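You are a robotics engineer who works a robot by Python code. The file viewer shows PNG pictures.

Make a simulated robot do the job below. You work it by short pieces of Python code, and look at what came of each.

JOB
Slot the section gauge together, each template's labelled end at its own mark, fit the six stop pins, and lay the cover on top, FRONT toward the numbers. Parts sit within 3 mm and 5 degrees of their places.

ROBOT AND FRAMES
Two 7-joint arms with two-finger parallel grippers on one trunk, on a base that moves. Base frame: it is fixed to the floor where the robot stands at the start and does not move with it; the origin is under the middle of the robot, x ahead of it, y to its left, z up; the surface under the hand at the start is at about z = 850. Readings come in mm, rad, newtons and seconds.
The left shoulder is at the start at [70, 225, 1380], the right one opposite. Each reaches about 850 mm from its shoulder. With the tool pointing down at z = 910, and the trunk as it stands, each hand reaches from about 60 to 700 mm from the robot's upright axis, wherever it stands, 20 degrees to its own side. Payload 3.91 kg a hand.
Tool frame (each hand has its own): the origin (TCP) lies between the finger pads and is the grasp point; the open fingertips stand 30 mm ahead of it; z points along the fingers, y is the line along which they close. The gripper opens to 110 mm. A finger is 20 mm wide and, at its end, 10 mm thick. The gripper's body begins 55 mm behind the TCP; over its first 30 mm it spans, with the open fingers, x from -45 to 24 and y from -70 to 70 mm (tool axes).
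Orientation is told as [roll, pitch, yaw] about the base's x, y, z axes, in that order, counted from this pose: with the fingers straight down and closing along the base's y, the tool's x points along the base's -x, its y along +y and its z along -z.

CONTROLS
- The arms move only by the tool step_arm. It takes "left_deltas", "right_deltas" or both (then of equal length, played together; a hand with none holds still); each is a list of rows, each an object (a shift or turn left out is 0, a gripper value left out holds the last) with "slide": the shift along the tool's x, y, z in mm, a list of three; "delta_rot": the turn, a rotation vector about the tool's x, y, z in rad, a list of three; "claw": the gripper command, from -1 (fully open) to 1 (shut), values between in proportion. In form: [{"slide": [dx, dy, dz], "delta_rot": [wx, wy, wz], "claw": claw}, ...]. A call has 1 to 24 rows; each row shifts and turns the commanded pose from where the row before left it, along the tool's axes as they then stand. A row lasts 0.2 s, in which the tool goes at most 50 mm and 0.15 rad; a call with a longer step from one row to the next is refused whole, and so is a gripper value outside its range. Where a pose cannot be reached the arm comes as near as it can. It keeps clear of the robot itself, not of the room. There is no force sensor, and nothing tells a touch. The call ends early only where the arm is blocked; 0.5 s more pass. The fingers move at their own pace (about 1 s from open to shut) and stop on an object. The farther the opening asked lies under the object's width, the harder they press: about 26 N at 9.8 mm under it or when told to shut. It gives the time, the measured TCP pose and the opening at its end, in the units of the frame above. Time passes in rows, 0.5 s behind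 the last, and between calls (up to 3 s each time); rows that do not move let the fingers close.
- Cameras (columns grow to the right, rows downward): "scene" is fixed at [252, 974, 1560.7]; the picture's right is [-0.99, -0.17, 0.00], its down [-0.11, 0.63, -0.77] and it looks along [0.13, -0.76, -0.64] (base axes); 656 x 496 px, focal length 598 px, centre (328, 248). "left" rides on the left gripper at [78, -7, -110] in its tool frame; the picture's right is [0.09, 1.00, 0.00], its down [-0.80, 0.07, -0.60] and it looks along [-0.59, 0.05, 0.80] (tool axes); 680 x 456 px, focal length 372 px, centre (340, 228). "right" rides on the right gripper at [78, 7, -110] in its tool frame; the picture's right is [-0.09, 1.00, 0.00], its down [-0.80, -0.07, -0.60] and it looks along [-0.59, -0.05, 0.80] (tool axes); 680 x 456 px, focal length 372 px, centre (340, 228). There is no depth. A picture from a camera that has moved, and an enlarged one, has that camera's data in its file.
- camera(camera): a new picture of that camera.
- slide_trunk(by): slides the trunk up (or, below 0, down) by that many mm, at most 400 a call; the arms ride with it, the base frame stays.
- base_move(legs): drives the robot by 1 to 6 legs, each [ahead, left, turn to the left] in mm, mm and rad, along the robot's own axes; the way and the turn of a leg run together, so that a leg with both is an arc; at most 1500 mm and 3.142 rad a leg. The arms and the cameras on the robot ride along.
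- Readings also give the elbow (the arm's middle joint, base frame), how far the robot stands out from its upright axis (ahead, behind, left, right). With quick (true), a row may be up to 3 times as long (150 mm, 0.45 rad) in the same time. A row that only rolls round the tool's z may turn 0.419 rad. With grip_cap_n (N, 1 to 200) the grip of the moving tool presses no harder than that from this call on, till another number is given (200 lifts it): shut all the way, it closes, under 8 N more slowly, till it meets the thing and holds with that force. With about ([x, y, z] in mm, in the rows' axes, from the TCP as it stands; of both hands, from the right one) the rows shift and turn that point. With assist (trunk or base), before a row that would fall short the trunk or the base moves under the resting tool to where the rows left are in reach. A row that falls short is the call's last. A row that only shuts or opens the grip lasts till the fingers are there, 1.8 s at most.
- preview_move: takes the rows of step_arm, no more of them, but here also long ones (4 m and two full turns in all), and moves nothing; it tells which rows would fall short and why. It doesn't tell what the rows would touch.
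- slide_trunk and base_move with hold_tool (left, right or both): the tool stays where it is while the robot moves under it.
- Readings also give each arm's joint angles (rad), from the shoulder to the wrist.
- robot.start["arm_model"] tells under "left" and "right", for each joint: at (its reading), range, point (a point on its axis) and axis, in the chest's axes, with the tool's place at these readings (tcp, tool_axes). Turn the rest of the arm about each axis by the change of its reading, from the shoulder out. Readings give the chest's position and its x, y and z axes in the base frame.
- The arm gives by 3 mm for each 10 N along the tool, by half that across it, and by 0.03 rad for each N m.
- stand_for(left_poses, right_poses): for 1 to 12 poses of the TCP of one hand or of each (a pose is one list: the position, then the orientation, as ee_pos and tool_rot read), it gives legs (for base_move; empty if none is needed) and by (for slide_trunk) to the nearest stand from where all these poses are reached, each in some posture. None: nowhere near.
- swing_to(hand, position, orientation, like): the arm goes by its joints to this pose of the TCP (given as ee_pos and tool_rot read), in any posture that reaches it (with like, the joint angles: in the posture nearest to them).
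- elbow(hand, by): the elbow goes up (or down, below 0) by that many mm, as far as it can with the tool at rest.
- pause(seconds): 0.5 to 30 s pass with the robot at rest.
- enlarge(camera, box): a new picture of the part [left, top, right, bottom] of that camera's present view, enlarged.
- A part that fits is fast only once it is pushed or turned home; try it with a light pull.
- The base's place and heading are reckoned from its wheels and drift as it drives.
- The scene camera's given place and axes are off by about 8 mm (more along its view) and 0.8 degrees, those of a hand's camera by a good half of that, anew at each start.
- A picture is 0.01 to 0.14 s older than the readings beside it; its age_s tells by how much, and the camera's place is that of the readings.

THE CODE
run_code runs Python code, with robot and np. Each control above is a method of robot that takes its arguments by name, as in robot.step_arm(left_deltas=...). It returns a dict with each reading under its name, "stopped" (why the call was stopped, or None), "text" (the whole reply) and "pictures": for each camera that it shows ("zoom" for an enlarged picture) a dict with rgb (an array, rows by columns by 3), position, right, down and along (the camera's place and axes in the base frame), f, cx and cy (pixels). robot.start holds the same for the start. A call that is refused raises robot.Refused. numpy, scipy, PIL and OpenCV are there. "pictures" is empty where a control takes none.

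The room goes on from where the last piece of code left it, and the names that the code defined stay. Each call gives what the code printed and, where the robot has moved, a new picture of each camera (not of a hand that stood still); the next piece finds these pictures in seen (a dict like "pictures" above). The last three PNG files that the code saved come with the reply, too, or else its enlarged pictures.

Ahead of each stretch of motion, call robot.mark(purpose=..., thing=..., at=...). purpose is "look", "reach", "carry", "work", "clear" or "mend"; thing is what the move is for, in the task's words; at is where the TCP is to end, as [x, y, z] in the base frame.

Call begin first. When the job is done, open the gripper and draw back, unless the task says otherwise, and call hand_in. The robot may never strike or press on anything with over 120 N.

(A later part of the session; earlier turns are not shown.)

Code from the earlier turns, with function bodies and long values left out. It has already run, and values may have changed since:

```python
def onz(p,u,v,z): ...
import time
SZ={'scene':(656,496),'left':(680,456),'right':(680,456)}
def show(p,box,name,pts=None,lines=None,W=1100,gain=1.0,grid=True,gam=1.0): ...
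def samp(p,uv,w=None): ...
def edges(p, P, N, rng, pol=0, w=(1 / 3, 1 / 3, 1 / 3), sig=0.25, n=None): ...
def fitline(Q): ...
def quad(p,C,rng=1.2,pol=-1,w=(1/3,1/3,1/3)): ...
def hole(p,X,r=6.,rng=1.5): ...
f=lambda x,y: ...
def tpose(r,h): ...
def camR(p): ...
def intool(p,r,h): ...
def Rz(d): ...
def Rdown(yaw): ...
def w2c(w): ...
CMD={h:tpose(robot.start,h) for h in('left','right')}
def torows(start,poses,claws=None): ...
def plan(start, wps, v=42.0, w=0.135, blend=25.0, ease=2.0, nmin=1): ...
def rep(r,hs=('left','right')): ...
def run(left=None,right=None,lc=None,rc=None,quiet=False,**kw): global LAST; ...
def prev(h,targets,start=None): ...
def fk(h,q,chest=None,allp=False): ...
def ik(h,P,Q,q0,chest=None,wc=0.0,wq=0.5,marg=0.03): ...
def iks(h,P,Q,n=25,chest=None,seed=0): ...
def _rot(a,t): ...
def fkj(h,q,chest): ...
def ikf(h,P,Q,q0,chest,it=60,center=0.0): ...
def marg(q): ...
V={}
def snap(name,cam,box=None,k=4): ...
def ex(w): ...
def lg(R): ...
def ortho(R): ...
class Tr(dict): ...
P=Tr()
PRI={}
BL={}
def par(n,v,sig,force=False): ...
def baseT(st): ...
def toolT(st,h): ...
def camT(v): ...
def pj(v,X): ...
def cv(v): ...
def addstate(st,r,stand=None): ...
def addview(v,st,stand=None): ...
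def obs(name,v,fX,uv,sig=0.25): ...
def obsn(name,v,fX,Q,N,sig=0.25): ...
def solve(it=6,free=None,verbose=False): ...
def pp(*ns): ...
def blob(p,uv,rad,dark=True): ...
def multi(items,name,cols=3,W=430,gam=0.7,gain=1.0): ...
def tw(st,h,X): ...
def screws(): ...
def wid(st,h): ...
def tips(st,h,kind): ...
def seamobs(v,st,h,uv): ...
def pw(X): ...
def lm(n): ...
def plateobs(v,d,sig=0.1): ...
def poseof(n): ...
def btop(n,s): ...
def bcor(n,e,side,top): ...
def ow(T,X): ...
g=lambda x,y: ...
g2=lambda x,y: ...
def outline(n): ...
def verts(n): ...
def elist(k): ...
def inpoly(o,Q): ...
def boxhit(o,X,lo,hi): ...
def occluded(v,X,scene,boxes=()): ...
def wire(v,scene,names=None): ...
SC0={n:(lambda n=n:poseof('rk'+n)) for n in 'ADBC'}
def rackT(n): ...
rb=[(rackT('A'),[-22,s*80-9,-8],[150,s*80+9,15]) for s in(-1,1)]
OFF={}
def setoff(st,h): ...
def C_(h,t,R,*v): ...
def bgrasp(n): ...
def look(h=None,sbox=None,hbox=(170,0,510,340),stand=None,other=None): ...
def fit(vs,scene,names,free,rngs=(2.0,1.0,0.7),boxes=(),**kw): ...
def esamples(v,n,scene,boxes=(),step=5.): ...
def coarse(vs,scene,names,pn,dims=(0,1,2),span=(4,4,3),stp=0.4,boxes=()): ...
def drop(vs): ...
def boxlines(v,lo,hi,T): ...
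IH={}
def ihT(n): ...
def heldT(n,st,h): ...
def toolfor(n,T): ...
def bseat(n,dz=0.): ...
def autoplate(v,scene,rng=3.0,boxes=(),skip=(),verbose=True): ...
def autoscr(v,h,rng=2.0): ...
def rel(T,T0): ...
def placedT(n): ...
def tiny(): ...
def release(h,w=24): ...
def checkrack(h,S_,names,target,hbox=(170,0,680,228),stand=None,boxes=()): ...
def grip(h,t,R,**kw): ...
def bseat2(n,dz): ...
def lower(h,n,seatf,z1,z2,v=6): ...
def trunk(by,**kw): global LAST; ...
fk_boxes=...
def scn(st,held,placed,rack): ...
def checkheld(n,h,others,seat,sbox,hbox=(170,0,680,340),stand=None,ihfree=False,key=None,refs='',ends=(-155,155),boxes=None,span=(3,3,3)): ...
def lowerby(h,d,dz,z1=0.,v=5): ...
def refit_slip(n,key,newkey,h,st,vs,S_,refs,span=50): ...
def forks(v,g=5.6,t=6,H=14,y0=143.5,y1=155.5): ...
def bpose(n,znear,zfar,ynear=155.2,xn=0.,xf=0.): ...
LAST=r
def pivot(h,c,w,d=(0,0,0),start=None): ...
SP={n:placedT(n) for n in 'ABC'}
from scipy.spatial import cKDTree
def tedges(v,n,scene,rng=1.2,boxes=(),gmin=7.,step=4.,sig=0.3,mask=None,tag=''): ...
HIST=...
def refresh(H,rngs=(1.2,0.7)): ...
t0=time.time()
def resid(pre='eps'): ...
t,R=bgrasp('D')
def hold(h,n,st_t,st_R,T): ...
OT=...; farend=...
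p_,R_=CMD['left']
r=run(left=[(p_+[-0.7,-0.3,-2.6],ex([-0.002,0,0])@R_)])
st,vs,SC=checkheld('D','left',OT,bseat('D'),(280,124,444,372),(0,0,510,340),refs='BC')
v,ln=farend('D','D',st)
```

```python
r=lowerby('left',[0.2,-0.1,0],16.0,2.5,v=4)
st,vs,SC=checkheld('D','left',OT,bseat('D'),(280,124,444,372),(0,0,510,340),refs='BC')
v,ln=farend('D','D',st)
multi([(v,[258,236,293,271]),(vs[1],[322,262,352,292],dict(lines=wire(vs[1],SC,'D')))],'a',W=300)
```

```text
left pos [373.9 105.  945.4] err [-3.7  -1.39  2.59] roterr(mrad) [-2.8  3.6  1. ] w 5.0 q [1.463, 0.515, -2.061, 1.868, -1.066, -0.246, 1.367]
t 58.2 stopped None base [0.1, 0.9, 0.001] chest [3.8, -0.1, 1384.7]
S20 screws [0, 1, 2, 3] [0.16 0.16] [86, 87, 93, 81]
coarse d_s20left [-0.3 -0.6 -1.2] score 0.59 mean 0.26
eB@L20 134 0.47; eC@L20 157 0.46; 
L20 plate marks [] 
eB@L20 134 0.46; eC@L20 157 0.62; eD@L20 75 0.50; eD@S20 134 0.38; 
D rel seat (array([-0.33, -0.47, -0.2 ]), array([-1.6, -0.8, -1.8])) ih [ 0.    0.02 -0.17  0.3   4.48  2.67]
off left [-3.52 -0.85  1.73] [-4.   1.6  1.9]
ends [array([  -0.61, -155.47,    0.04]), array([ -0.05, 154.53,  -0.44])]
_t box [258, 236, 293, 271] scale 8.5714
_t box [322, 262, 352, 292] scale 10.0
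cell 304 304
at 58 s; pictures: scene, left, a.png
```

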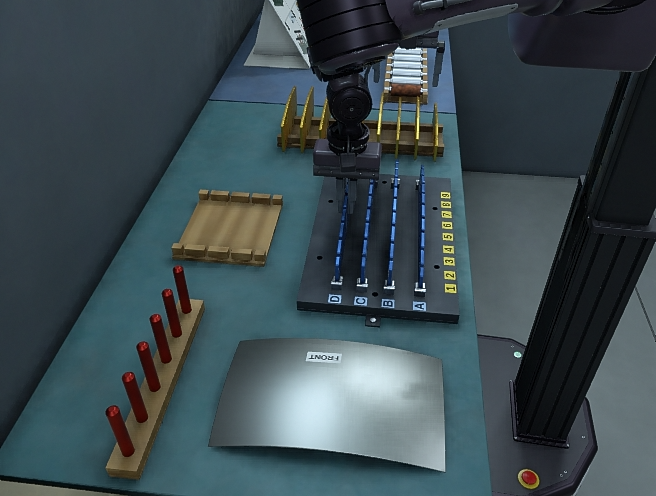

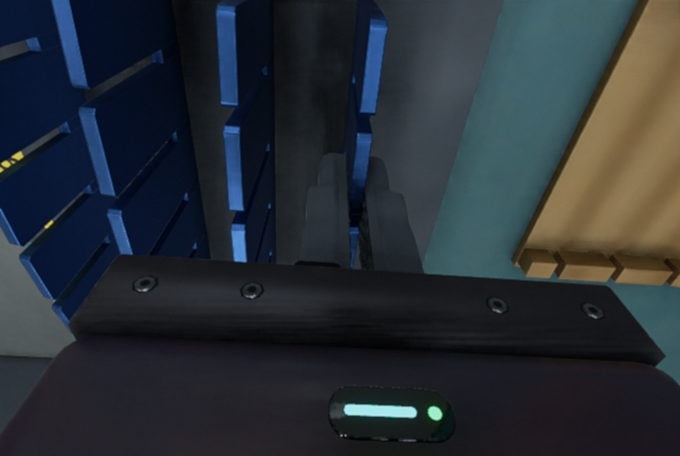

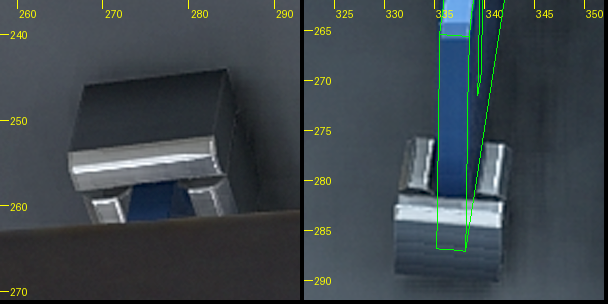

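```python
par('plD',np.zeros(6),[0.2,0.5,0.05,0.2,10,1.0])
YO='192837465'
g3=lambda x,y:(270+x/7.3684,80+y/7.3684)
nb=[(1212,600),(1070,590),(929,582),(789,573),(649,564),(510,555),(372,547),(235,538),(98,529)]
E=np.array([onz(cv('S0'),*g3(*q),856.6) for q in nb]);print(E.round(1))
d=E[-1]-E[0];ya=np.arctan2(d[1],d[0]);print(ya,np.linalg.norm(d)/8)
par('ysh',[192,4.8,5.57,20,1.5],[8,0.3,0.3,3,1]);par('yso',[0,1.5],[2,1])
for i,n in enumerate(YO):
    hs=[btop(b,P['ms'][int(n)-1]) for b in 'ABCD'];c=np.polyfit(-P['mt']/100,hs,2)[::-1]
    print(n,np.round(hs,1),c)
    par('top'+n,list(c)+[0,0],[3,3,3,1,1],force=True)
    cen=E[0]+d*i/8+ex([0,0,ya])@[0,-96,0]
    par('rk'+n,list(cen)+[0,0,ya*1e3],[10,10,0.7,15,0.5,20],force=True)
    PRI['rk'+n][1][3:5]=[10,1.0]
SY={n:rackT(n) for n in YO}
multi([('S0',[275,80,455,170],dict(lines=wire('S0',SY))),('R0',[130,0,430,280],dict(lines=wire('R0',SY))),('R15',[0,0,500,220],dict(lines=wire('R15',SY))),('R9',[80,0,440,280],dict(lines=wire('R9',SY)))],'a',cols=2,W=750)
```

```text
[[ 220.4 -183.6  856.6]
 [ 262.5 -181.9  856.6]
 [ 304.5 -179.1  856.6]
 [ 346.5 -176.9  856.6]
 [ 388.7 -174.7  856.6]
 [ 430.8 -172.5  856.6]
 [ 472.9 -169.8  856.6]
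 [ 514.9 -167.7  856.6]
 [ 557.2 -165.6  856.6]]
0.05333397533789142 42.16184030164401
1 [45.9 54.8 57.2 54.5] [ 56.66  -5.28 -13.47]
9 [59.3 68.5 70.9 67.9] [ 70.38  -5.23 -14.15]
2 [55.5 64.2 66.7 63.9] [ 66.09  -5.19 -13.37]
8 [65.4 74.5 77.  73.9] [ 76.43  -5.22 -14.15]
3 [63.4 72.1 74.7 71.8] [ 74.    -5.22 -13.25]
7 [69.3 78.3 80.9 77.9] [ 80.3   -5.26 -13.92]
4 [68.2 76.8 79.5 76.7] [ 78.78  -5.28 -13.24]
6 [71.3 80.1 82.8 79.9] [ 82.13  -5.32 -13.62]
5 [71.  79.7 82.4 79.6] [ 81.7   -5.32 -13.37]
_t box [275, 80, 455, 170] scale 4.1667
_t box [130, 0, 430, 280] scale 2.2768
_t box [0, 0, 500, 220] scale 1.5
_t box [80, 0, 440, 280] scale 2.0833
cell 754 641
at 58 s; pictures: a.png
```

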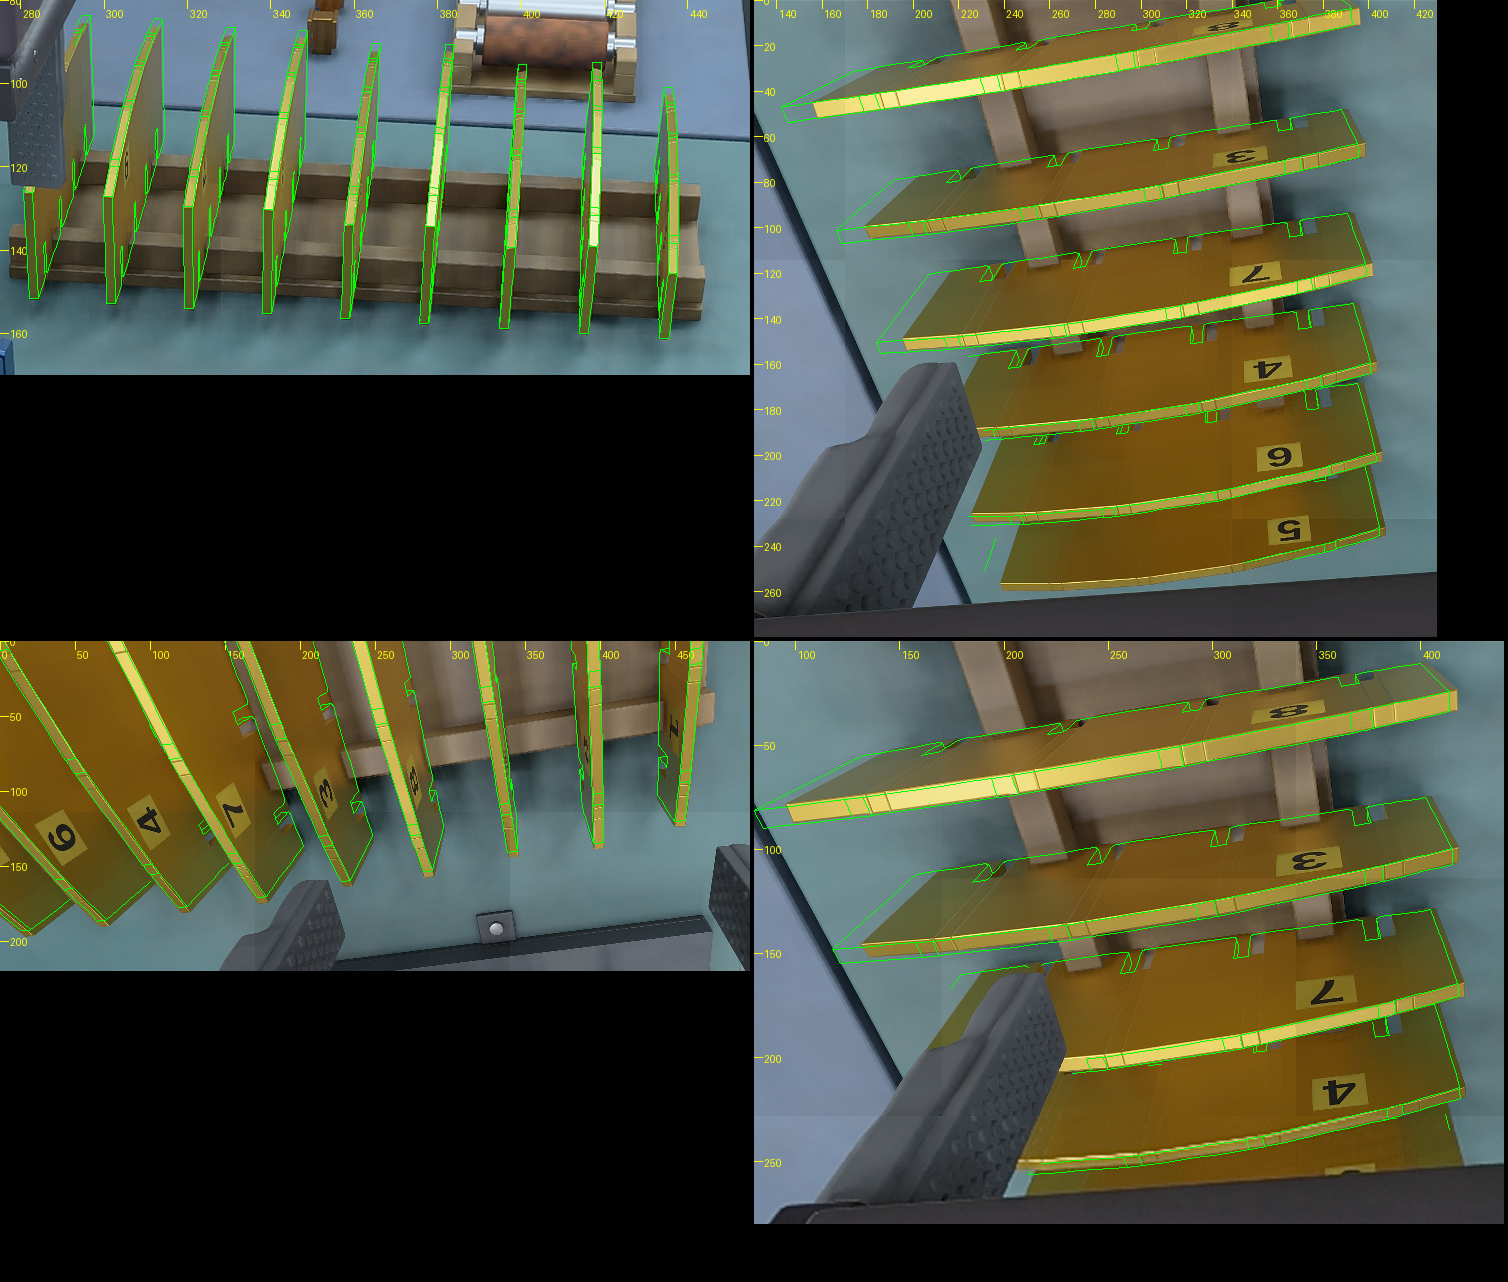

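```python
P['ysh'][0]=183.4;PRI['ysh'][0][0]=183.4
for n in YO:
    P['rk'+n][:3]+=ex([0,0,ya])@[0,5.3,0];PRI['rk'+n][0][:3]=P['rk'+n][:3]
yrb=[(rackT('1'),[-22,s*48-8,-8],[360,s*48+8,15]) for s in(-1,1)]
V['R9']['box']=[0,0,680,228];V['R17']['box']=[170,0,510,340]
solve(2,free=['d_s9right'])
coarse(['R9'],SY,'8374','d_s9right',boxes=yrb)
HY=[(['S0','R0','R9','R15'],SY,YO,yrb)]
t0=time.time();refresh(HY,(2.0,1.2,0.7));print(time.time()-t0)
for k in BL:
    if k[0]=='e' and k[1] in YO: r_=BL[k][0]();print(k,len(r_),'%.2f'%np.median(np.abs(r_)),end='; ')
print();pp('ysh','yso','m_right','cs','plate',*['rk'+n for n in YO])
for n in YO: print(n,P['top'+n],PRI['top'+n][0][:3])
multi([('S0',[275,80,455,170],dict(lines=wire('S0',SY))),('R0',[130,0,430,280],dict(lines=wire('R0',SY))),('R15',[0,0,500,220],dict(lines=wire('R15',SY))),('R9',[80,0,440,280],dict(lines=wire('R9',SY)))],'a',cols=2,W=650)
```

```text
coarse d_s9right [ 0.8 -0.8  0.6] score 0.76 mean 0.38
33.52791142463684
e1@S0 122 0.23; e9@S0 126 0.14; e2@S0 113 0.30; e8@S0 129 0.14; e3@S0 130 0.15; e7@S0 143 0.14; e4@S0 150 0.19; e6@S0 157 0.15; e5@S0 78 0.18; e8@R0 153 0.13; e3@R0 186 0.25; e7@R0 190 0.09; e4@R0 166 0.12; e6@R0 157 0.13; e5@R0 65 0.12; e8@R9 188 0.21; e3@R9 193 0.22; e7@R9 150 0.15; e4@R9 47 0.10; e6@R9 4 0.68; e1@R15 84 0.25; e9@R15 75 0.25; e2@R15 69 0.20; e8@R15 96 0.14; e3@R15 108 0.18; e7@R15 116 0.21; e4@R15 88 0.23; e6@R15 46 0.39; e5@R15 16 0.11; 
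ysh [184.08   4.74   5.66  20.43   1.5 ] +- [0.22 0.02 0.05 0.17 1.  ]
yso [0.06 1.58] +- [0.09 0.37]
m_right [-0.07 -3.68 -7.37 -1.36 -5.82  2.17] +- [0.27 0.05 0.3  0.37 0.68 0.45]
cs [ 5.11 -5.32 -2.1   3.07  1.01  6.75] +- [0.56 1.06 0.9  0.41 0.35 0.48]
plate [310.25 102.19 870.25  54.5 ] +- [0.22 0.27 0.22 0.53]
rk1 [ 225.55 -273.6   856.51   -1.8    -0.16   55.65] +- [0.33 0.41 0.43 2.58 0.97 1.01]
rk9 [ 267.57 -271.14  856.89   -2.49   -0.01   55.34] +- [0.3  0.42 0.49 1.77 0.99 0.91]
rk2 [ 309.41 -268.86  856.81   -1.54    0.02   55.35] +- [0.29 0.41 0.49 1.85 1.   0.98]
rk8 [ 351.22 -266.68  856.75    2.89   -0.86   53.64] +- [0.26 0.39 0.35 1.01 0.84 0.64]
rk3 [ 393.27 -264.43  856.58   -0.12    0.08   54.17] +- [0.26 0.38 0.3  1.29 0.83 0.69]
rk7 [ 435.31 -262.11  856.5     0.19   -0.29   53.74] +- [0.27 0.38 0.28 1.48 0.8  0.75]
rk4 [ 477.34 -259.85  856.58   -2.12    0.49   54.15] +- [0.29 0.39 0.31 1.81 0.86 0.86]
rk6 [ 519.4  -257.53  856.4    -3.29   -0.31   54.01] +- [0.32 0.39 0.35 2.02 0.93 0.93]
rk5 [ 561.27 -255.24  856.66   -0.44    0.14   53.74] +- [0.35 0.4  0.42 3.18 0.98 1.02]
1 [ 57.79  -5.28 -14.82   0.34   0.09] [ 56.66  -5.28 -13.47]
9 [ 69.34  -5.82 -13.38   0.51   0.11] [ 70.38  -5.23 -14.15]
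2 [ 66.49  -5.42 -14.55   0.09   0.11] [ 66.09  -5.19 -13.37]
8 [ 75.53  -5.23 -13.82   0.15   0.24] [ 76.43  -5.22 -14.15]
3 [ 73.91  -5.06 -13.22  -0.14  -0.21] [ 74.    -5.22 -13.25]
7 [ 80.11  -5.22 -13.92   0.2    0.17] [ 80.3   -5.26 -13.92]
4 [ 78.91  -5.21 -13.94   0.23   0.07] [ 78.78  -5.28 -13.24]
6 [ 82.39  -5.13 -13.76   0.11  -0.09] [ 82.13  -5.32 -13.62]
5 [ 81.38  -4.72 -13.6   -0.27  -0.02] [ 81.7   -5.32 -13.37]
_t box [275, 80, 455, 170] scale 3.6111
_t box [130, 0, 430, 280] scale 1.9732
_t box [0, 0, 500, 220] scale 1.3
_t box [80, 0, 440, 280] scale 1.8056
cell 654 556
at 58 s; pictures: a.png
```

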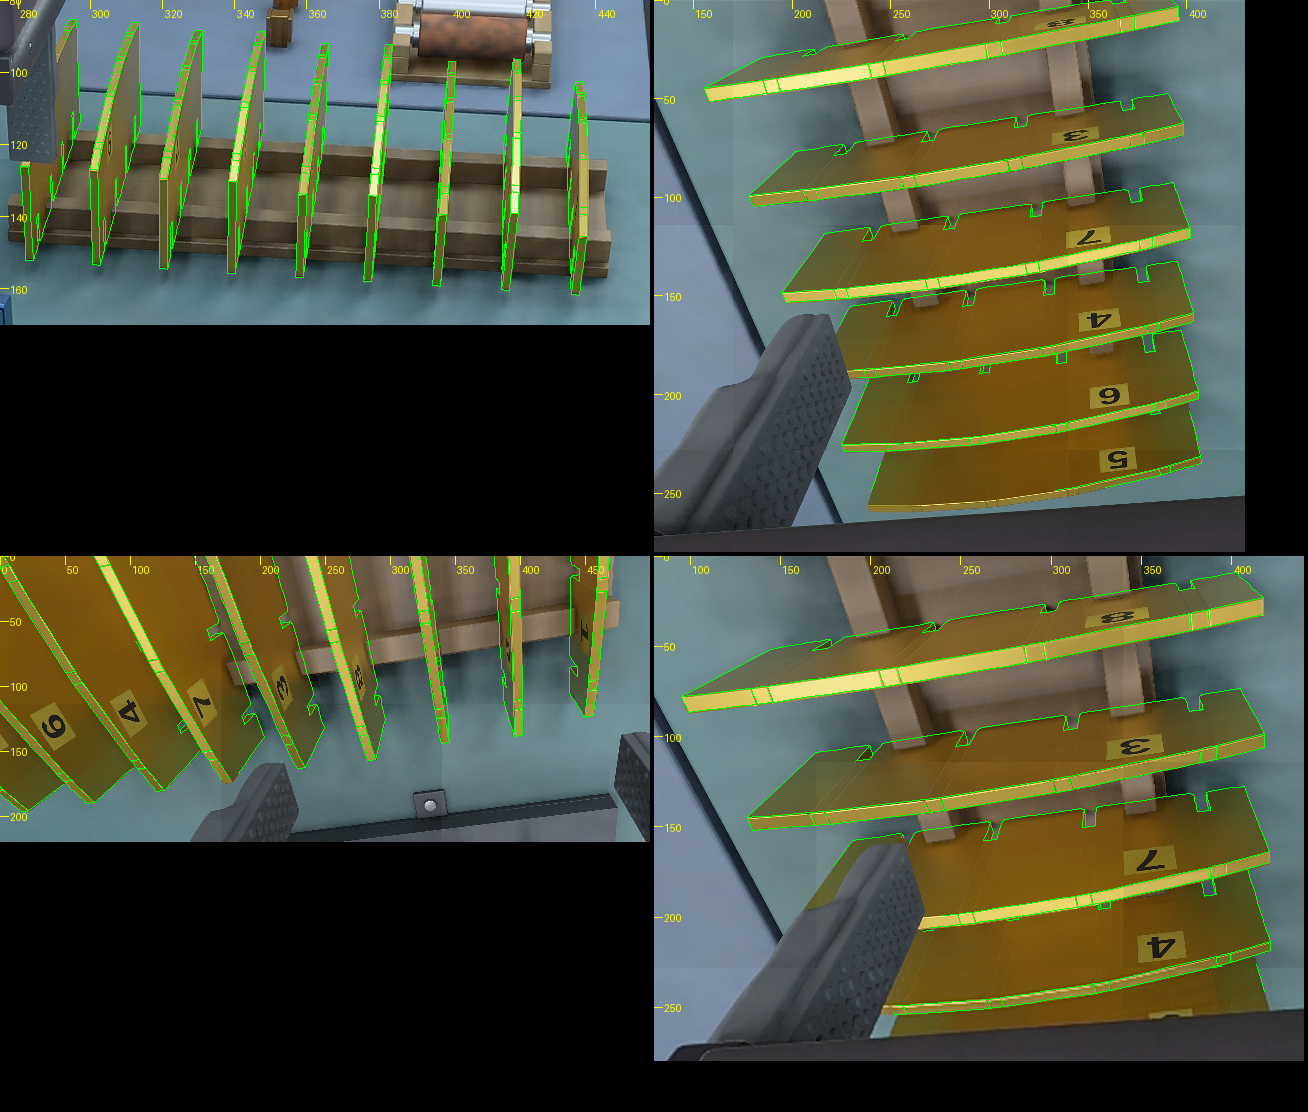

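```python
robot.mark(purpose='clear',thing='template D',at=[float(x) for x in CMD['left'][0]+[0,0,55]])
release('left')
p0,R_=CMD['left']
r=run(left=plan(CMD['left'],[(p0+[0,0,60],R_,30),(p0+[20,40,95],R_)],blend=20))
robot.mark(purpose='reach',thing='template 1',at=[225.,-274.,916.])
b0=np.array(LAST['robot x, y, heading']);l0=np.array(LAST['left_ee_pos'])
r=robot.base_move(legs=[[0,125,0]],hold_tool='right');LAST=r
print(r['text'])
b1=np.array(r['robot x, y, heading']);Qb=ex([0,0,b1[2]-b0[2]])
CMD['left']=(np.r_[b1[:2],0]+Qb@(CMD['left'][0]-np.r_[b0[:2],0]),Qb@CMD['left'][1])
rep(r)
```

```text
left pos [ 393.9  145.9 1039.3] err [-3.7  -0.49  1.49] roterr(mrad) [-4.8  3.5  1. ] w 23.9 q [1.686, 0.7, -1.983, 2.032, -1.223, -0.07, 1.356]
t 60.5 stopped None base [0.1, 0.9, 0.001] chest [5.8, -1.7, 1380.5]
t: 63.5
left_ee_pos: [394.0, 271.6, 1038.9]
left_tool_rot: [0.001, -0.005, -1.513]
left_width: 23.9
left_joint angles: [1.686, 0.698, -1.983, 2.03, -1.223, -0.068, 1.356]
left_elbow: [310.1, 529.0, 1400.6]
right_ee_pos: [301.5, -213.5, 1050.4]
right_tool_rot: [0.002, 0.001, 1.573]
right_width: 110.1
right_joint angles: [1.691, 1.574, -1.965, 2.306, -1.367, -0.182, 0.714]
right_elbow: [88.0, -401.3, 1376.8]
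trunk travel left (down, up): [-876.0, 64.0]
robot x, y, heading: [-1.8, 123.5, 0.004]
stands out: [452.0, 265.0, 478.0, 593.0]
chest position: [5.0, 123.8, 1381.7]
chest axes: [[1.0, 0.003, -0.0031], [-0.003, 1.0, -0.0001], [0.0031, 0.0001, 1.0]]
left pos [ 394.   271.6 1038.9] err [-1.26  1.42  1.09] roterr(mrad) [-3.7  0.6  1. ] w 23.9 q [1.686, 0.698, -1.983, 2.03, -1.223, -0.068, 1.356]
right pos [ 301.5 -213.5 1050.4] err [1.5 1.5 0.4] roterr(mrad) [-1.   2.   2.2] w 110.1 q [1.691, 1.574, -1.965, 2.306, -1.367, -0.182, 0.714]
t 63.5 stopped None base [-1.8, 123.5, 0.004] chest [5.0, 123.8, 1381.7]
at 63 s; pictures: scene, left
```

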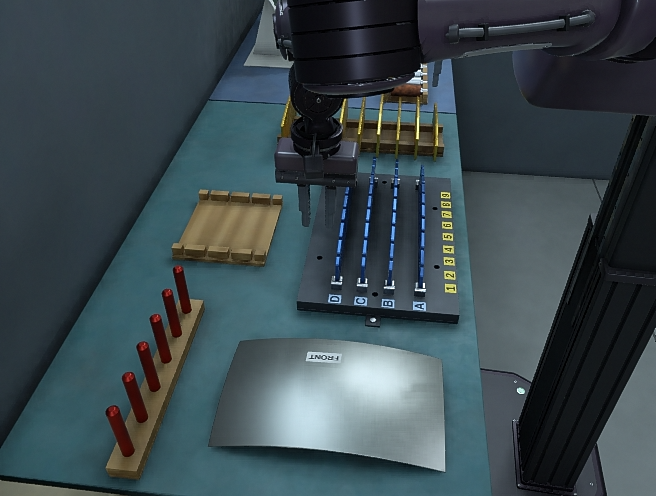

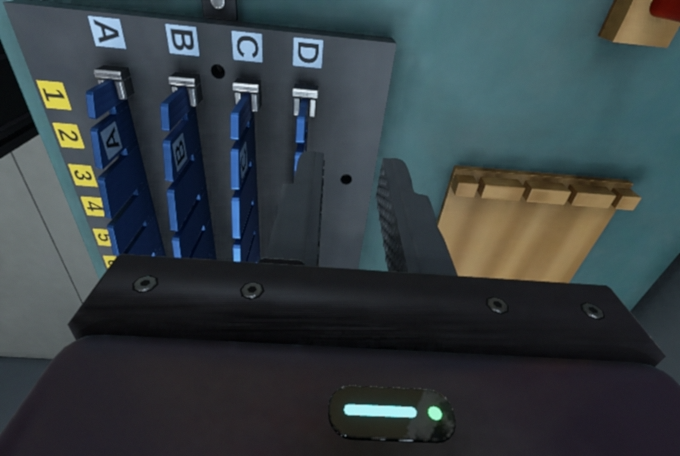

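```python
par('base_b1',[0,0,0],[6,6,15])
SP={n:placedT(n) for n in 'ABCD'}
STAND='b1'
st,vs=look('left',(280,124,444,372),(0,0,510,340),stand=STAND,other=('right',(0,0,510,340)))
vL,vR,vS=vs;fr=['d_'+st+'left','d_'+st+'right','base_b1']
coarse([vL],SP,'ABCD','base_b1',dims=(0,1),span=(8,8),stp=0.4,boxes=fk_boxes)
autoplate(vL,SP,4.0);solve(4,free=fr);autoplate(vL,SP,1.5);autoscr(vS,'left');solve(4,free=fr)
fit([vL,vS],SP,'ABCD',fr+['plD','plC'],boxes=fk_boxes)
coarse([vR],SY,YO,'d_'+st+'right',boxes=yrb);fit([vR],SY,YO,fr,boxes=yrb)
solve(3)
pp('base_b1','d_'+st+'left','d_'+st+'right','plA','plB','plC','plD','plate','m_left','m_right');setoff(st,'left');setoff(st,'right')
def yseat(n,dz=0.):
    return pw([0,P['ms'][int(n)-1]+P['bso'][0]+np.mean([P['pl'+b][1] for b in 'ABCD']),dz])[0],ex([0,0,P['plate'][3]*1e-3+np.pi/2])
def ytop(n,s): return np.polyval(P['top'+n][::-1],s/100.)
def ygrasp(n):
    t,R=poseof('rk'+n);return t+R@[0,0,ytop(n,0.)+2],Rdown(np.degrees(P['rk'+n][5]*1e-3)+90)
t,R=ygrasp('1');t5,_=ygrasp('5');ts=yseat('1')[0];Rs=Rdown(183.1);t9=yseat('9')[0]
prev('right',[(t+[0,0,50],R),(t,R),(t+[0,0,110],R),(ts+[0,0,155],Rs),(ts+[0,0,60],Rs),(ts+[0,0,130],Rs),(t5+[0,0,50],R),(t5,R),(t5+[0,0,110],R),(t9+[0,0,180],Rs),(t9+[0,0,70],Rs)])
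prev('left',[([440,535,1110],Rdown(-87))])
tiny()
```

```text
coarse base_b1 [0.4 0.4] score 0.68 mean 0.35
L21 plate marks ['m1', 'm2', 'm3', 'mA', 'mB', 'mC', 'mD', 'hBL', 'hL'] [ 0.1  -0.42]
L21 plate marks ['m1', 'm2', 'm3', 'mA', 'mB', 'mC', 'mD', 'hBL', 'hL'] [-0.   -0.01]
S21 screws [0, 1, 2, 3] [-0.02 -0.02] [86, 84, 90, 94]
eA@L21 146 0.27; eB@L21 172 0.23; eC@L21 125 0.13; eD@L21 27 0.31; eA@S21 218 0.13; eB@S21 151 0.13; eC@S21 147 0.13; eD@S21 153 0.17; 
coarse d_s21right [-0.4 -1.2  0.6] score 0.77 mean 0.40
e1@R21 85 0.24; e9@R21 75 0.23; e2@R21 69 0.26; e8@R21 97 0.14; e3@R21 108 0.15; e7@R21 117 0.16; e4@R21 90 0.24; e6@R21 46 0.38; e5@R21 16 0.11; 
base_b1 [-0.18 -0.65 -0.81] +- [0.69 0.71 0.89]
d_s21left [-0.08  0.04 -0.6   0.34  1.54 -0.77] +- [0.7  0.72 0.23 0.64 0.49 0.9 ]
d_s21right [-0.69 -1.04  0.27  1.42  0.6   0.36] +- [0.7  0.72 0.23 0.91 0.69 0.93]
plA [ 0.25  0.73 -0.02  0.03 -0.78  0.8 ] +- [0.06 0.1  0.05 0.19 0.5  0.23]
plB [ 0.2   0.53  0.02  0.05 -1.22  0.5 ] +- [0.06 0.1  0.05 0.19 0.5  0.25]
plC [ 0.34 -0.49 -0.02 -0.01 -1.12  0.28] +- [0.07 0.1  0.05 0.2  0.55 0.28]
plD [-0.03  0.03 -0.01 -0.01 -2.08  0.21] +- [0.09 0.19 0.05 0.2  1.18 0.45]
plate [310.28 102.16 870.26  54.47] +- [0.22 0.27 0.22 0.51]
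m_left [ 0.99 -6.19 -5.29 -6.94 -2.89 -5.76] +- [0.26 0.04 0.29 0.29 0.49 0.4 ]
m_right [-0.05 -3.69 -7.33 -1.37 -5.92  2.12] +- [0.26 0.05 0.29 0.37 0.64 0.45]
off left [-1.38  0.73  0.49] [-3.3  2.1 -0.6]
off right [ 0.38 -0.18  0.67] [0.4 2.6 1.8]
right right hand would fall short: row 4, 5, 6, 7, 8, 9 (row 4: the arm would meet the other arm; short by 4.0 mm and 0.017 rad; another posture of the arm reaches the last pose; with assist the robot looks for a place from which the rows are in reach)
left every row is in reach
at 63 s; pictures: scene, a.png
```

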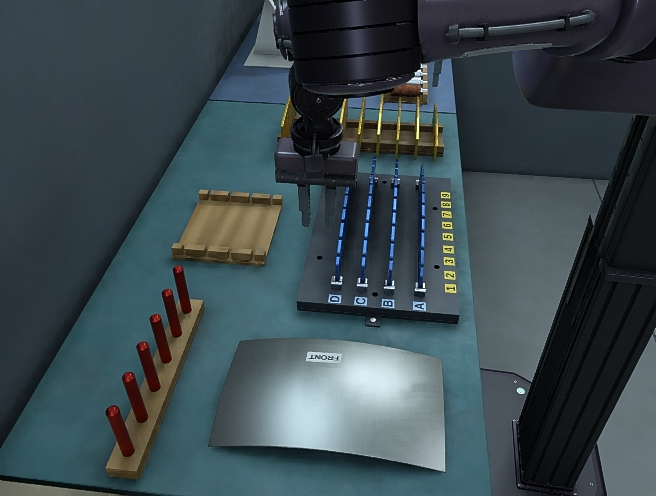

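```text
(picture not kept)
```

```python
robot.mark(purpose='reach',thing='template 1',at=[float(x) for x in t])
pr_=plan(CMD['right'],[C_('right',t+[0,0,62],R,17),C_('right',t,R,22)],blend=15)
pl_=plan(CMD['left'],[([440,535,1110],Rdown(-87),30)])
print(len(pr_),len(pl_))
r=run(left=pl_,right=pr_,rc=w2c(24))
RACK=list(YO)
st,vs=checkrack('right',{n:rackT(n) for n in RACK},'192',(t,R),hbox=(0,0,510,228),stand=STAND,boxes=yrb)
snap('Lw','left',[0,0,680,340]);addview('Lw',st,STAND);snap('Sw','scene',[0,248,492,496]);addview('Sw',st,STAND);STW=st
show(V[vs[0]],[0,0,510,280],'a',lines=wire(vs[0],SY),gam=0.7,W=700)
prev('right',[(t+[0,0,110],R),(ts+[0,0,155],Rs),(ts+[0,0,60],Rs),(ts+[0,0,130],Rs),(t5+[0,0,50],R),(t5,R),(t5+[0,0,110],R),(t9+[0,0,180],Rs),(t9+[0,0,70],Rs)]);
```

```text
12 12
left pos [ 438.3  535.8 1108.6] err [-1.7  0.8 -1.4] roterr(mrad) [-4.9 -1.3  5.4] w 23.9 q [1.967, 1.283, -2.073, 1.751, -1.426, 0.091, 0.503]
right pos [ 224.2 -273.   918.3] err [-0.94  0.33  2.69] roterr(mrad) [ 2.3  4.7 -2.6] w 24.2 q [1.368, 1.695, -2.227, 2.1, -0.78, -0.367, 0.194]
t 66.3 stopped None base [-1.8, 123.3, 0.004] chest [3.2, 123.5, 1382.6]
coarse d_s22right [-0. -0. -1.] score 0.71 mean 0.31
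e1@R22 62 0.61; e9@R22 63 0.75; e2@R22 72 0.28; 
tool - target [-1.44 -0.44  0.27] [ 1.   1.  -4.5]
off right [-1.07 -0.63  0.94] [ 1.4  3.6 -2.8]
a box [0, 0, 510, 280] scale 1.3725
right every row is in reach
at 66 s; pictures: scene, right, left, a.png
```

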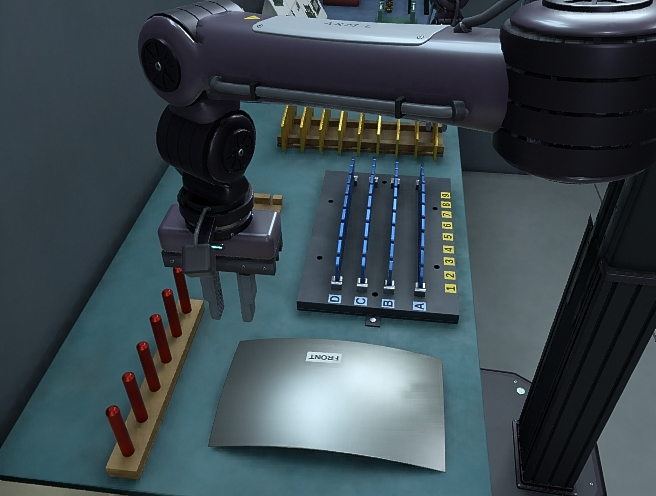

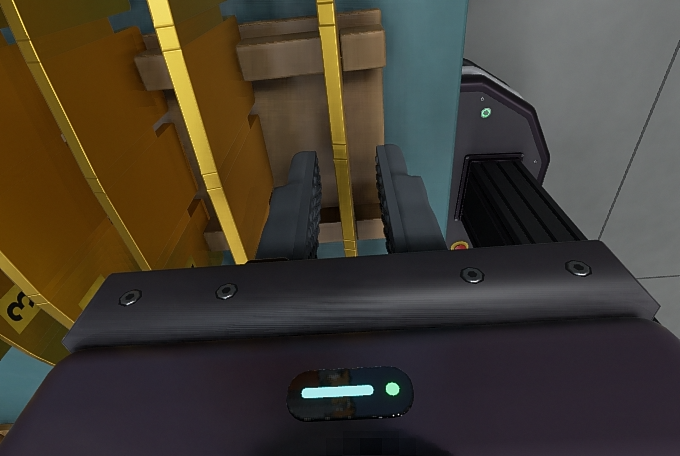

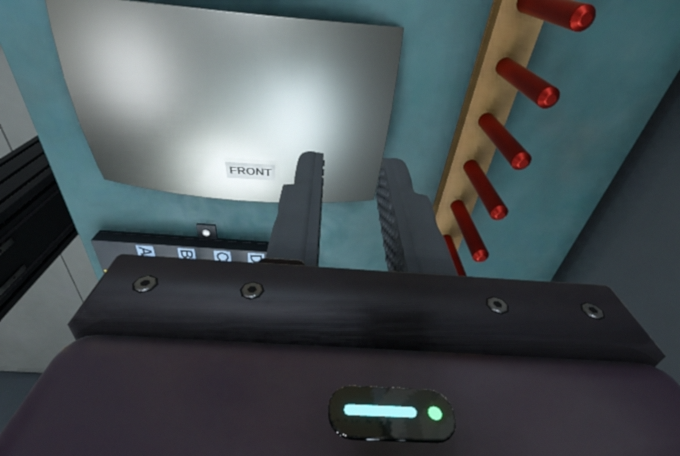

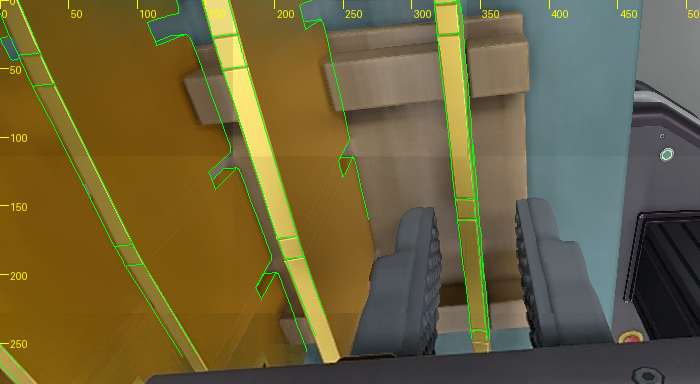

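```python
for n in '192': tedges(vs[0],n,SY,1.0,yrb,sig=0.5)
solve(2);setoff(st,'right');t,R=ygrasp('1')
def yh(n): return max(btop(b,P['ms'][int(n)-1]+e) for b in 'ABCD' for e in(-4,4))
OFFS={}
def ycarry(n,t,R,off,clear=3.5):
    r=grip('right',t,R,quiet=True);print('width',r['right_width'])
    hold('right',n,t,R,poseof('rk'+n))
    if not 2.5<r['right_width']<7: raise Exception('no grip')
    RACK.remove(n)
    lift=968-856.6
    up=C_('right',t+[0,0,lift],R,32)
    if off is not None: OFF['right']=off
    th,Rh=toolfor(n,yseat(n,yh(n)+clear))
    top=th.copy();top[2]=max(t[2]+lift,th[2]+14)
    robot.mark(purpose='carry',thing='template '+n,at=[float(x) for x in toolfor(n,yseat(n))[0]])
    ps=plan(CMD['right'],[up,C_('right',top,Rh),C_('right',th,Rh,12)],blend=14,w=0.145)
    return run(right=ps)
def ycheck(n,ihfree=True,key=None):
    key=key or n
    st,vs=look('right',(300,100,464,348),(170,0,510,340),STAND)
    V[vs[0]]['box']=[170,0,510,340]
    S_=dict(SP);S_[n]=lambda st=st:heldT(key,st,'right');fr=['d_'+st+'right']
    coarse(vs[:1],S_,'ABCD','d_'+st+'right',span=(3.3,3.3,3.3),stp=0.3,boxes=fk_boxes);fit(vs[:1],S_,'ABCD',fr,boxes=fk_boxes,rngs=(1.5,1.0))
    if ihfree: coarse(vs,S_,n,'ih'+key,dims=(0,2,4),span=(2,2,10),stp=0.4,boxes=fk_boxes)
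    fit(vs,S_,n,fr+(['ih'+key] if ihfree else []),boxes=fk_boxes,mask=lambda X,uv:np.ones(len(X),bool))
    e=rel(S_[n](),yseat(n));print(n,'rel seat (lat,long,z)',e,'ih',P['ih'+key]);setoff(st,'right')
    return st,vs,S_
def yshow(n,vs,S_,W=520):
    c=pj(vs[1],ow(S_[n](),[0,0,20]))[0]
    multi([(vs[0],[170,0,510,280],dict(lines=wire(vs[0],S_))),(vs[1],[c[0]-65,c[1]-60,c[0]+65,c[1]+47],dict(lines=wire(vs[1],S_,[n])))],'a',cols=2,W=W)
r=ycarry('1',t,R,(np.array([-0.5,-0.5,0.8]),ex([0,0.002,0])))
st,vs,SC=ycheck('1');yshow('1',vs,SC,750)
```

```text
off right [-1.05 -0.67  1.24] [ 1.1  5.1 -3. ]
width 4.7
right pos [302.9 239.3 990.7] err [-0.48  0.9  -0.4 ] roterr(mrad) [2.9 2.8 4.1] w 4.5 q [1.531, -0.201, -1.96, 1.637, -1.189, -0.066, 0.209]
t 72.6 stopped None base [-1.8, 123.3, 0.004] chest [5.7, 125.9, 1384.0]
coarse d_s23right [-0.3  0.3 -0. ] score 0.68 mean 0.36
eA@R23 65 0.35; eB@R23 109 0.21; eC@R23 128 0.36; 
coarse ih1 [-0.8  0.4  3.2] score 0.81 mean 0.61
eA@R23 65 0.36; eB@R23 109 0.21; eC@R23 128 0.33; e1@R23 33 0.67; e1@S23 123 0.24; 
1 rel seat (lat,long,z) (array([ 1.36,  1.4 , 61.  ]), array([ 1.1, -5. ,  0.3])) ih [-0.52 -0.03  0.17  1.29  1.3  -0.27]
off right [-1.3   0.56  0.08] [3.6 4.6 0.1]
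_t box [170, 0, 510, 280] scale 2.2059
_t box [np.float64(314.5489746378259), np.float64(185.69064100952673), np.float64(444.5489746378259), np.float64(292.69064100952676)] scale 5.7692
cell 754 621
at 73 s; pictures: scene, right, a.png
```

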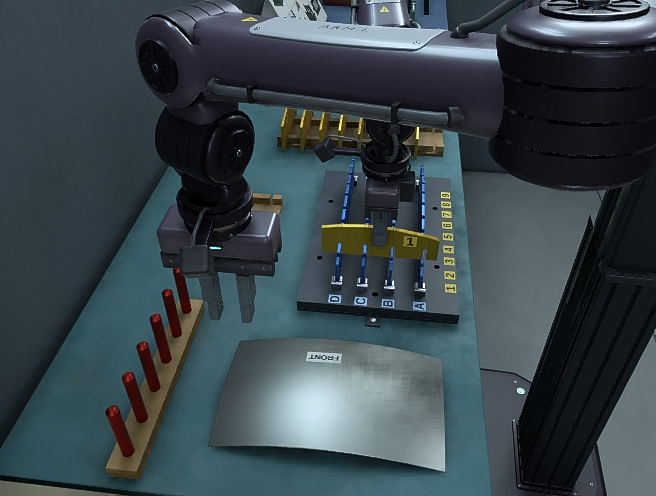

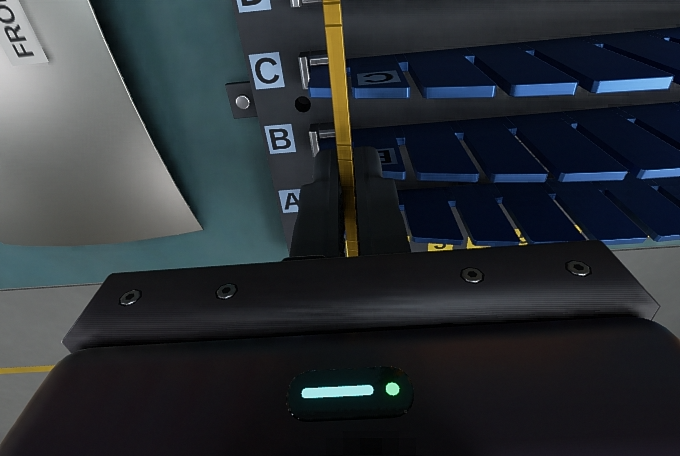

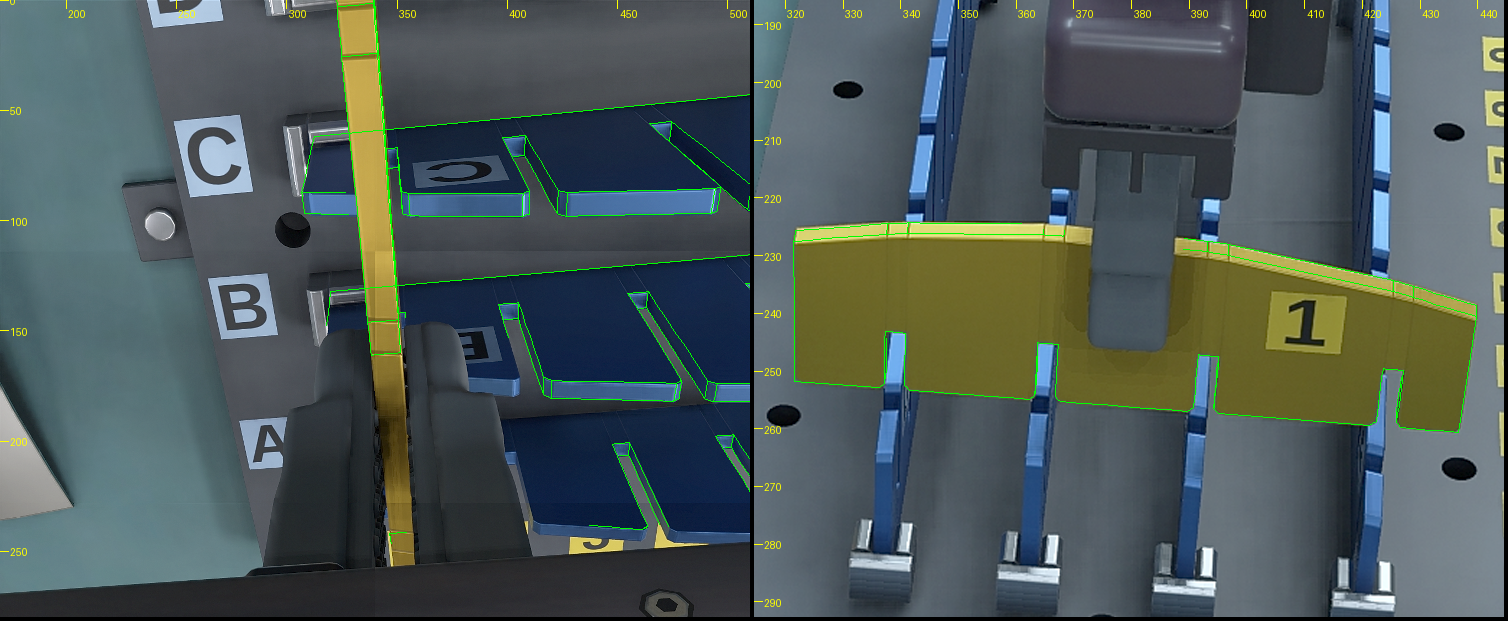

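```python
def yseat2(n,dz):
    t,R=yseat(n,dz);return t+R@[0,-np.mean([P['pl'+b][0] for b in 'ABCD']),0],R
def ylower(n,z1,z2,v=12,key=None,rot=True):
    key=key or n
    a=C_('right',*toolfor(key,yseat2(n,z1)));b=C_('right',*toolfor(key,yseat2(n,z2)),v)
    return run(right=[a]+plan(a,[b],ease=1))
r=ylower('1',yh('1')+1.5,yh('1')-16,8)
st,vs,SC=ycheck('1',ihfree=False);yshow('1',vs,SC)
```

```text
right pos [304.1 238.4 973.4] err [-0.86  0.98  0.92] roterr(mrad) [-0.3  6.8  3.4] w 4.5 q [1.499, -0.215, -1.998, 1.593, -1.166, -0.079, 0.182]
t 74.1 stopped None base [-1.8, 123.3, 0.004] chest [5.7, 125.9, 1384.0]
coarse d_s24right [ 0.9  0.6 -0.6] score 0.66 mean 0.35
eA@R24 28 0.39; eB@R24 81 0.36; eC@R24 114 0.43; eD@R24 15 1.20; 
eA@R24 28 0.34; eB@R24 81 0.42; eC@R24 114 0.39; eD@R24 15 1.29; e1@R24 33 0.63; e1@S24 108 0.22; 
1 rel seat (lat,long,z) (array([-0.53, -1.16, 42.68]), array([ 2.2,  3.3, -0.1])) ih [-0.52 -0.03  0.17  1.29  1.3  -0.27]
off right [-0.18  0.29  0.37] [ 0.2  6.7 -0. ]
_t box [170, 0, 510, 280] scale 1.5294
_t box [np.float64(312.35609928041333), np.float64(193.6471927086003), np.float64(442.35609928041333), np.float64(300.6471927086003)] scale 4.0
cell 524 432
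at 74 s; pictures: scene, right, a.png
```

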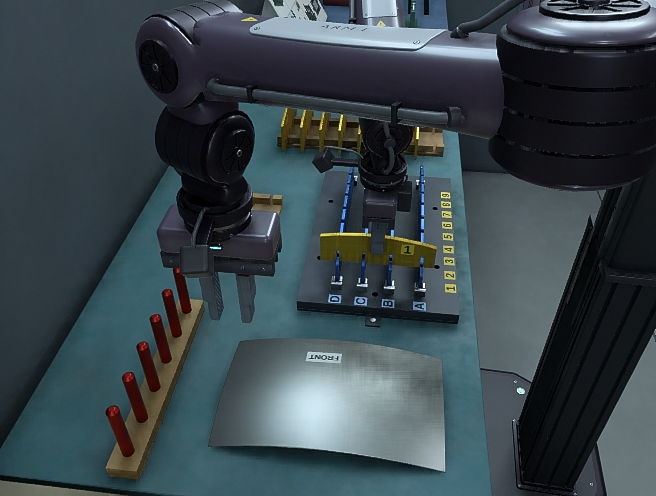

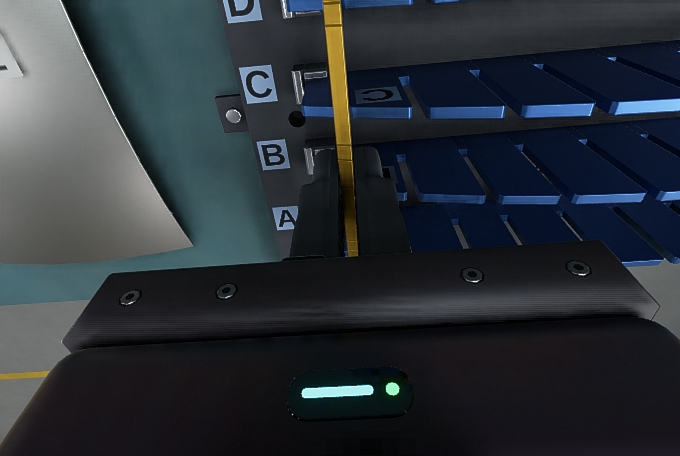

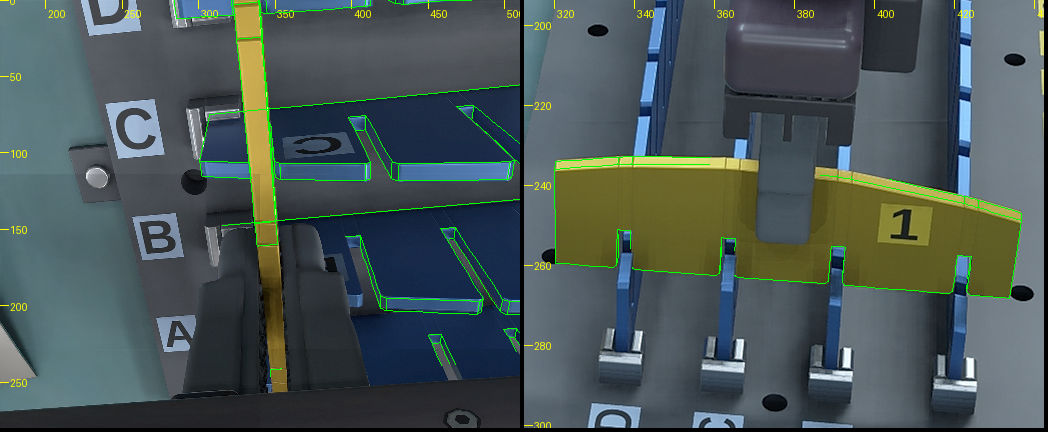

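```python
def ygo(n,S_,z1,z2,gain=0.6,v=10,rgain=0.5,key=None):
    # correct part of the measured error, then sink from height z1 to z2
    key=key or n;T=S_[n]();T0=yseat2(n,0);e,w=T0[1].T@(T[0]-T0[0]),lg(T[1]@T0[1].T)
    p,R=CMD['right'];c=T[0]-OFF['right'][0];Q=ex(-rgain*w)
    d=-gain*(T0[1]@[e[0],e[1],0]);a=(c+Q@(p-c)+d+[0,0,z1-e[2]],Q@R)
    return run(right=[a]+plan(a,[(a[0]+[0,0,z2-z1],a[1],v)],ease=1))
r=ygo('1',SC,39,-1.0,gain=0.5)
st,vs,SC=ycheck('1',ihfree=False);yshow('1',vs,SC)
```

```text
right pos [302.3 237.9 930.7] err [-2.1   0.34  1.89] roterr(mrad) [-1.8  3.8  3.4] w 4.9 q [1.382, -0.223, -2.037, 1.501, -1.141, -0.159, 0.108]
t 75.6 stopped None base [-1.8, 123.3, 0.004] chest [4.6, 127.7, 1380.0]
coarse d_s25right [ 0.9 -0.  -0.9] score 0.64 mean 0.30
eB@R25 43 0.91; eC@R25 100 0.81; eD@R25 43 0.98; 
eB@R25 43 0.92; eC@R25 100 0.74; eD@R25 43 0.93; e1@R25 34 0.63; e1@S25 85 0.66; 
1 rel seat (lat,long,z) (array([-0.47, -0.51, -0.76]), array([-3.6,  3.9, -2.2])) ih [-0.52 -0.03  0.17  1.29  1.3  -0.27]
off right [-0.62  0.2   0.61] [-1.8  1.8 -2.2]
_t box [170, 0, 510, 280] scale 1.5294
_t box [np.float64(311.405790293182), np.float64(213.66633685037579), np.float64(441.405790293182), np.float64(320.6663368503758)] scale 4.0
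cell 524 432
at 76 s; pictures: scene, right, a.png
```

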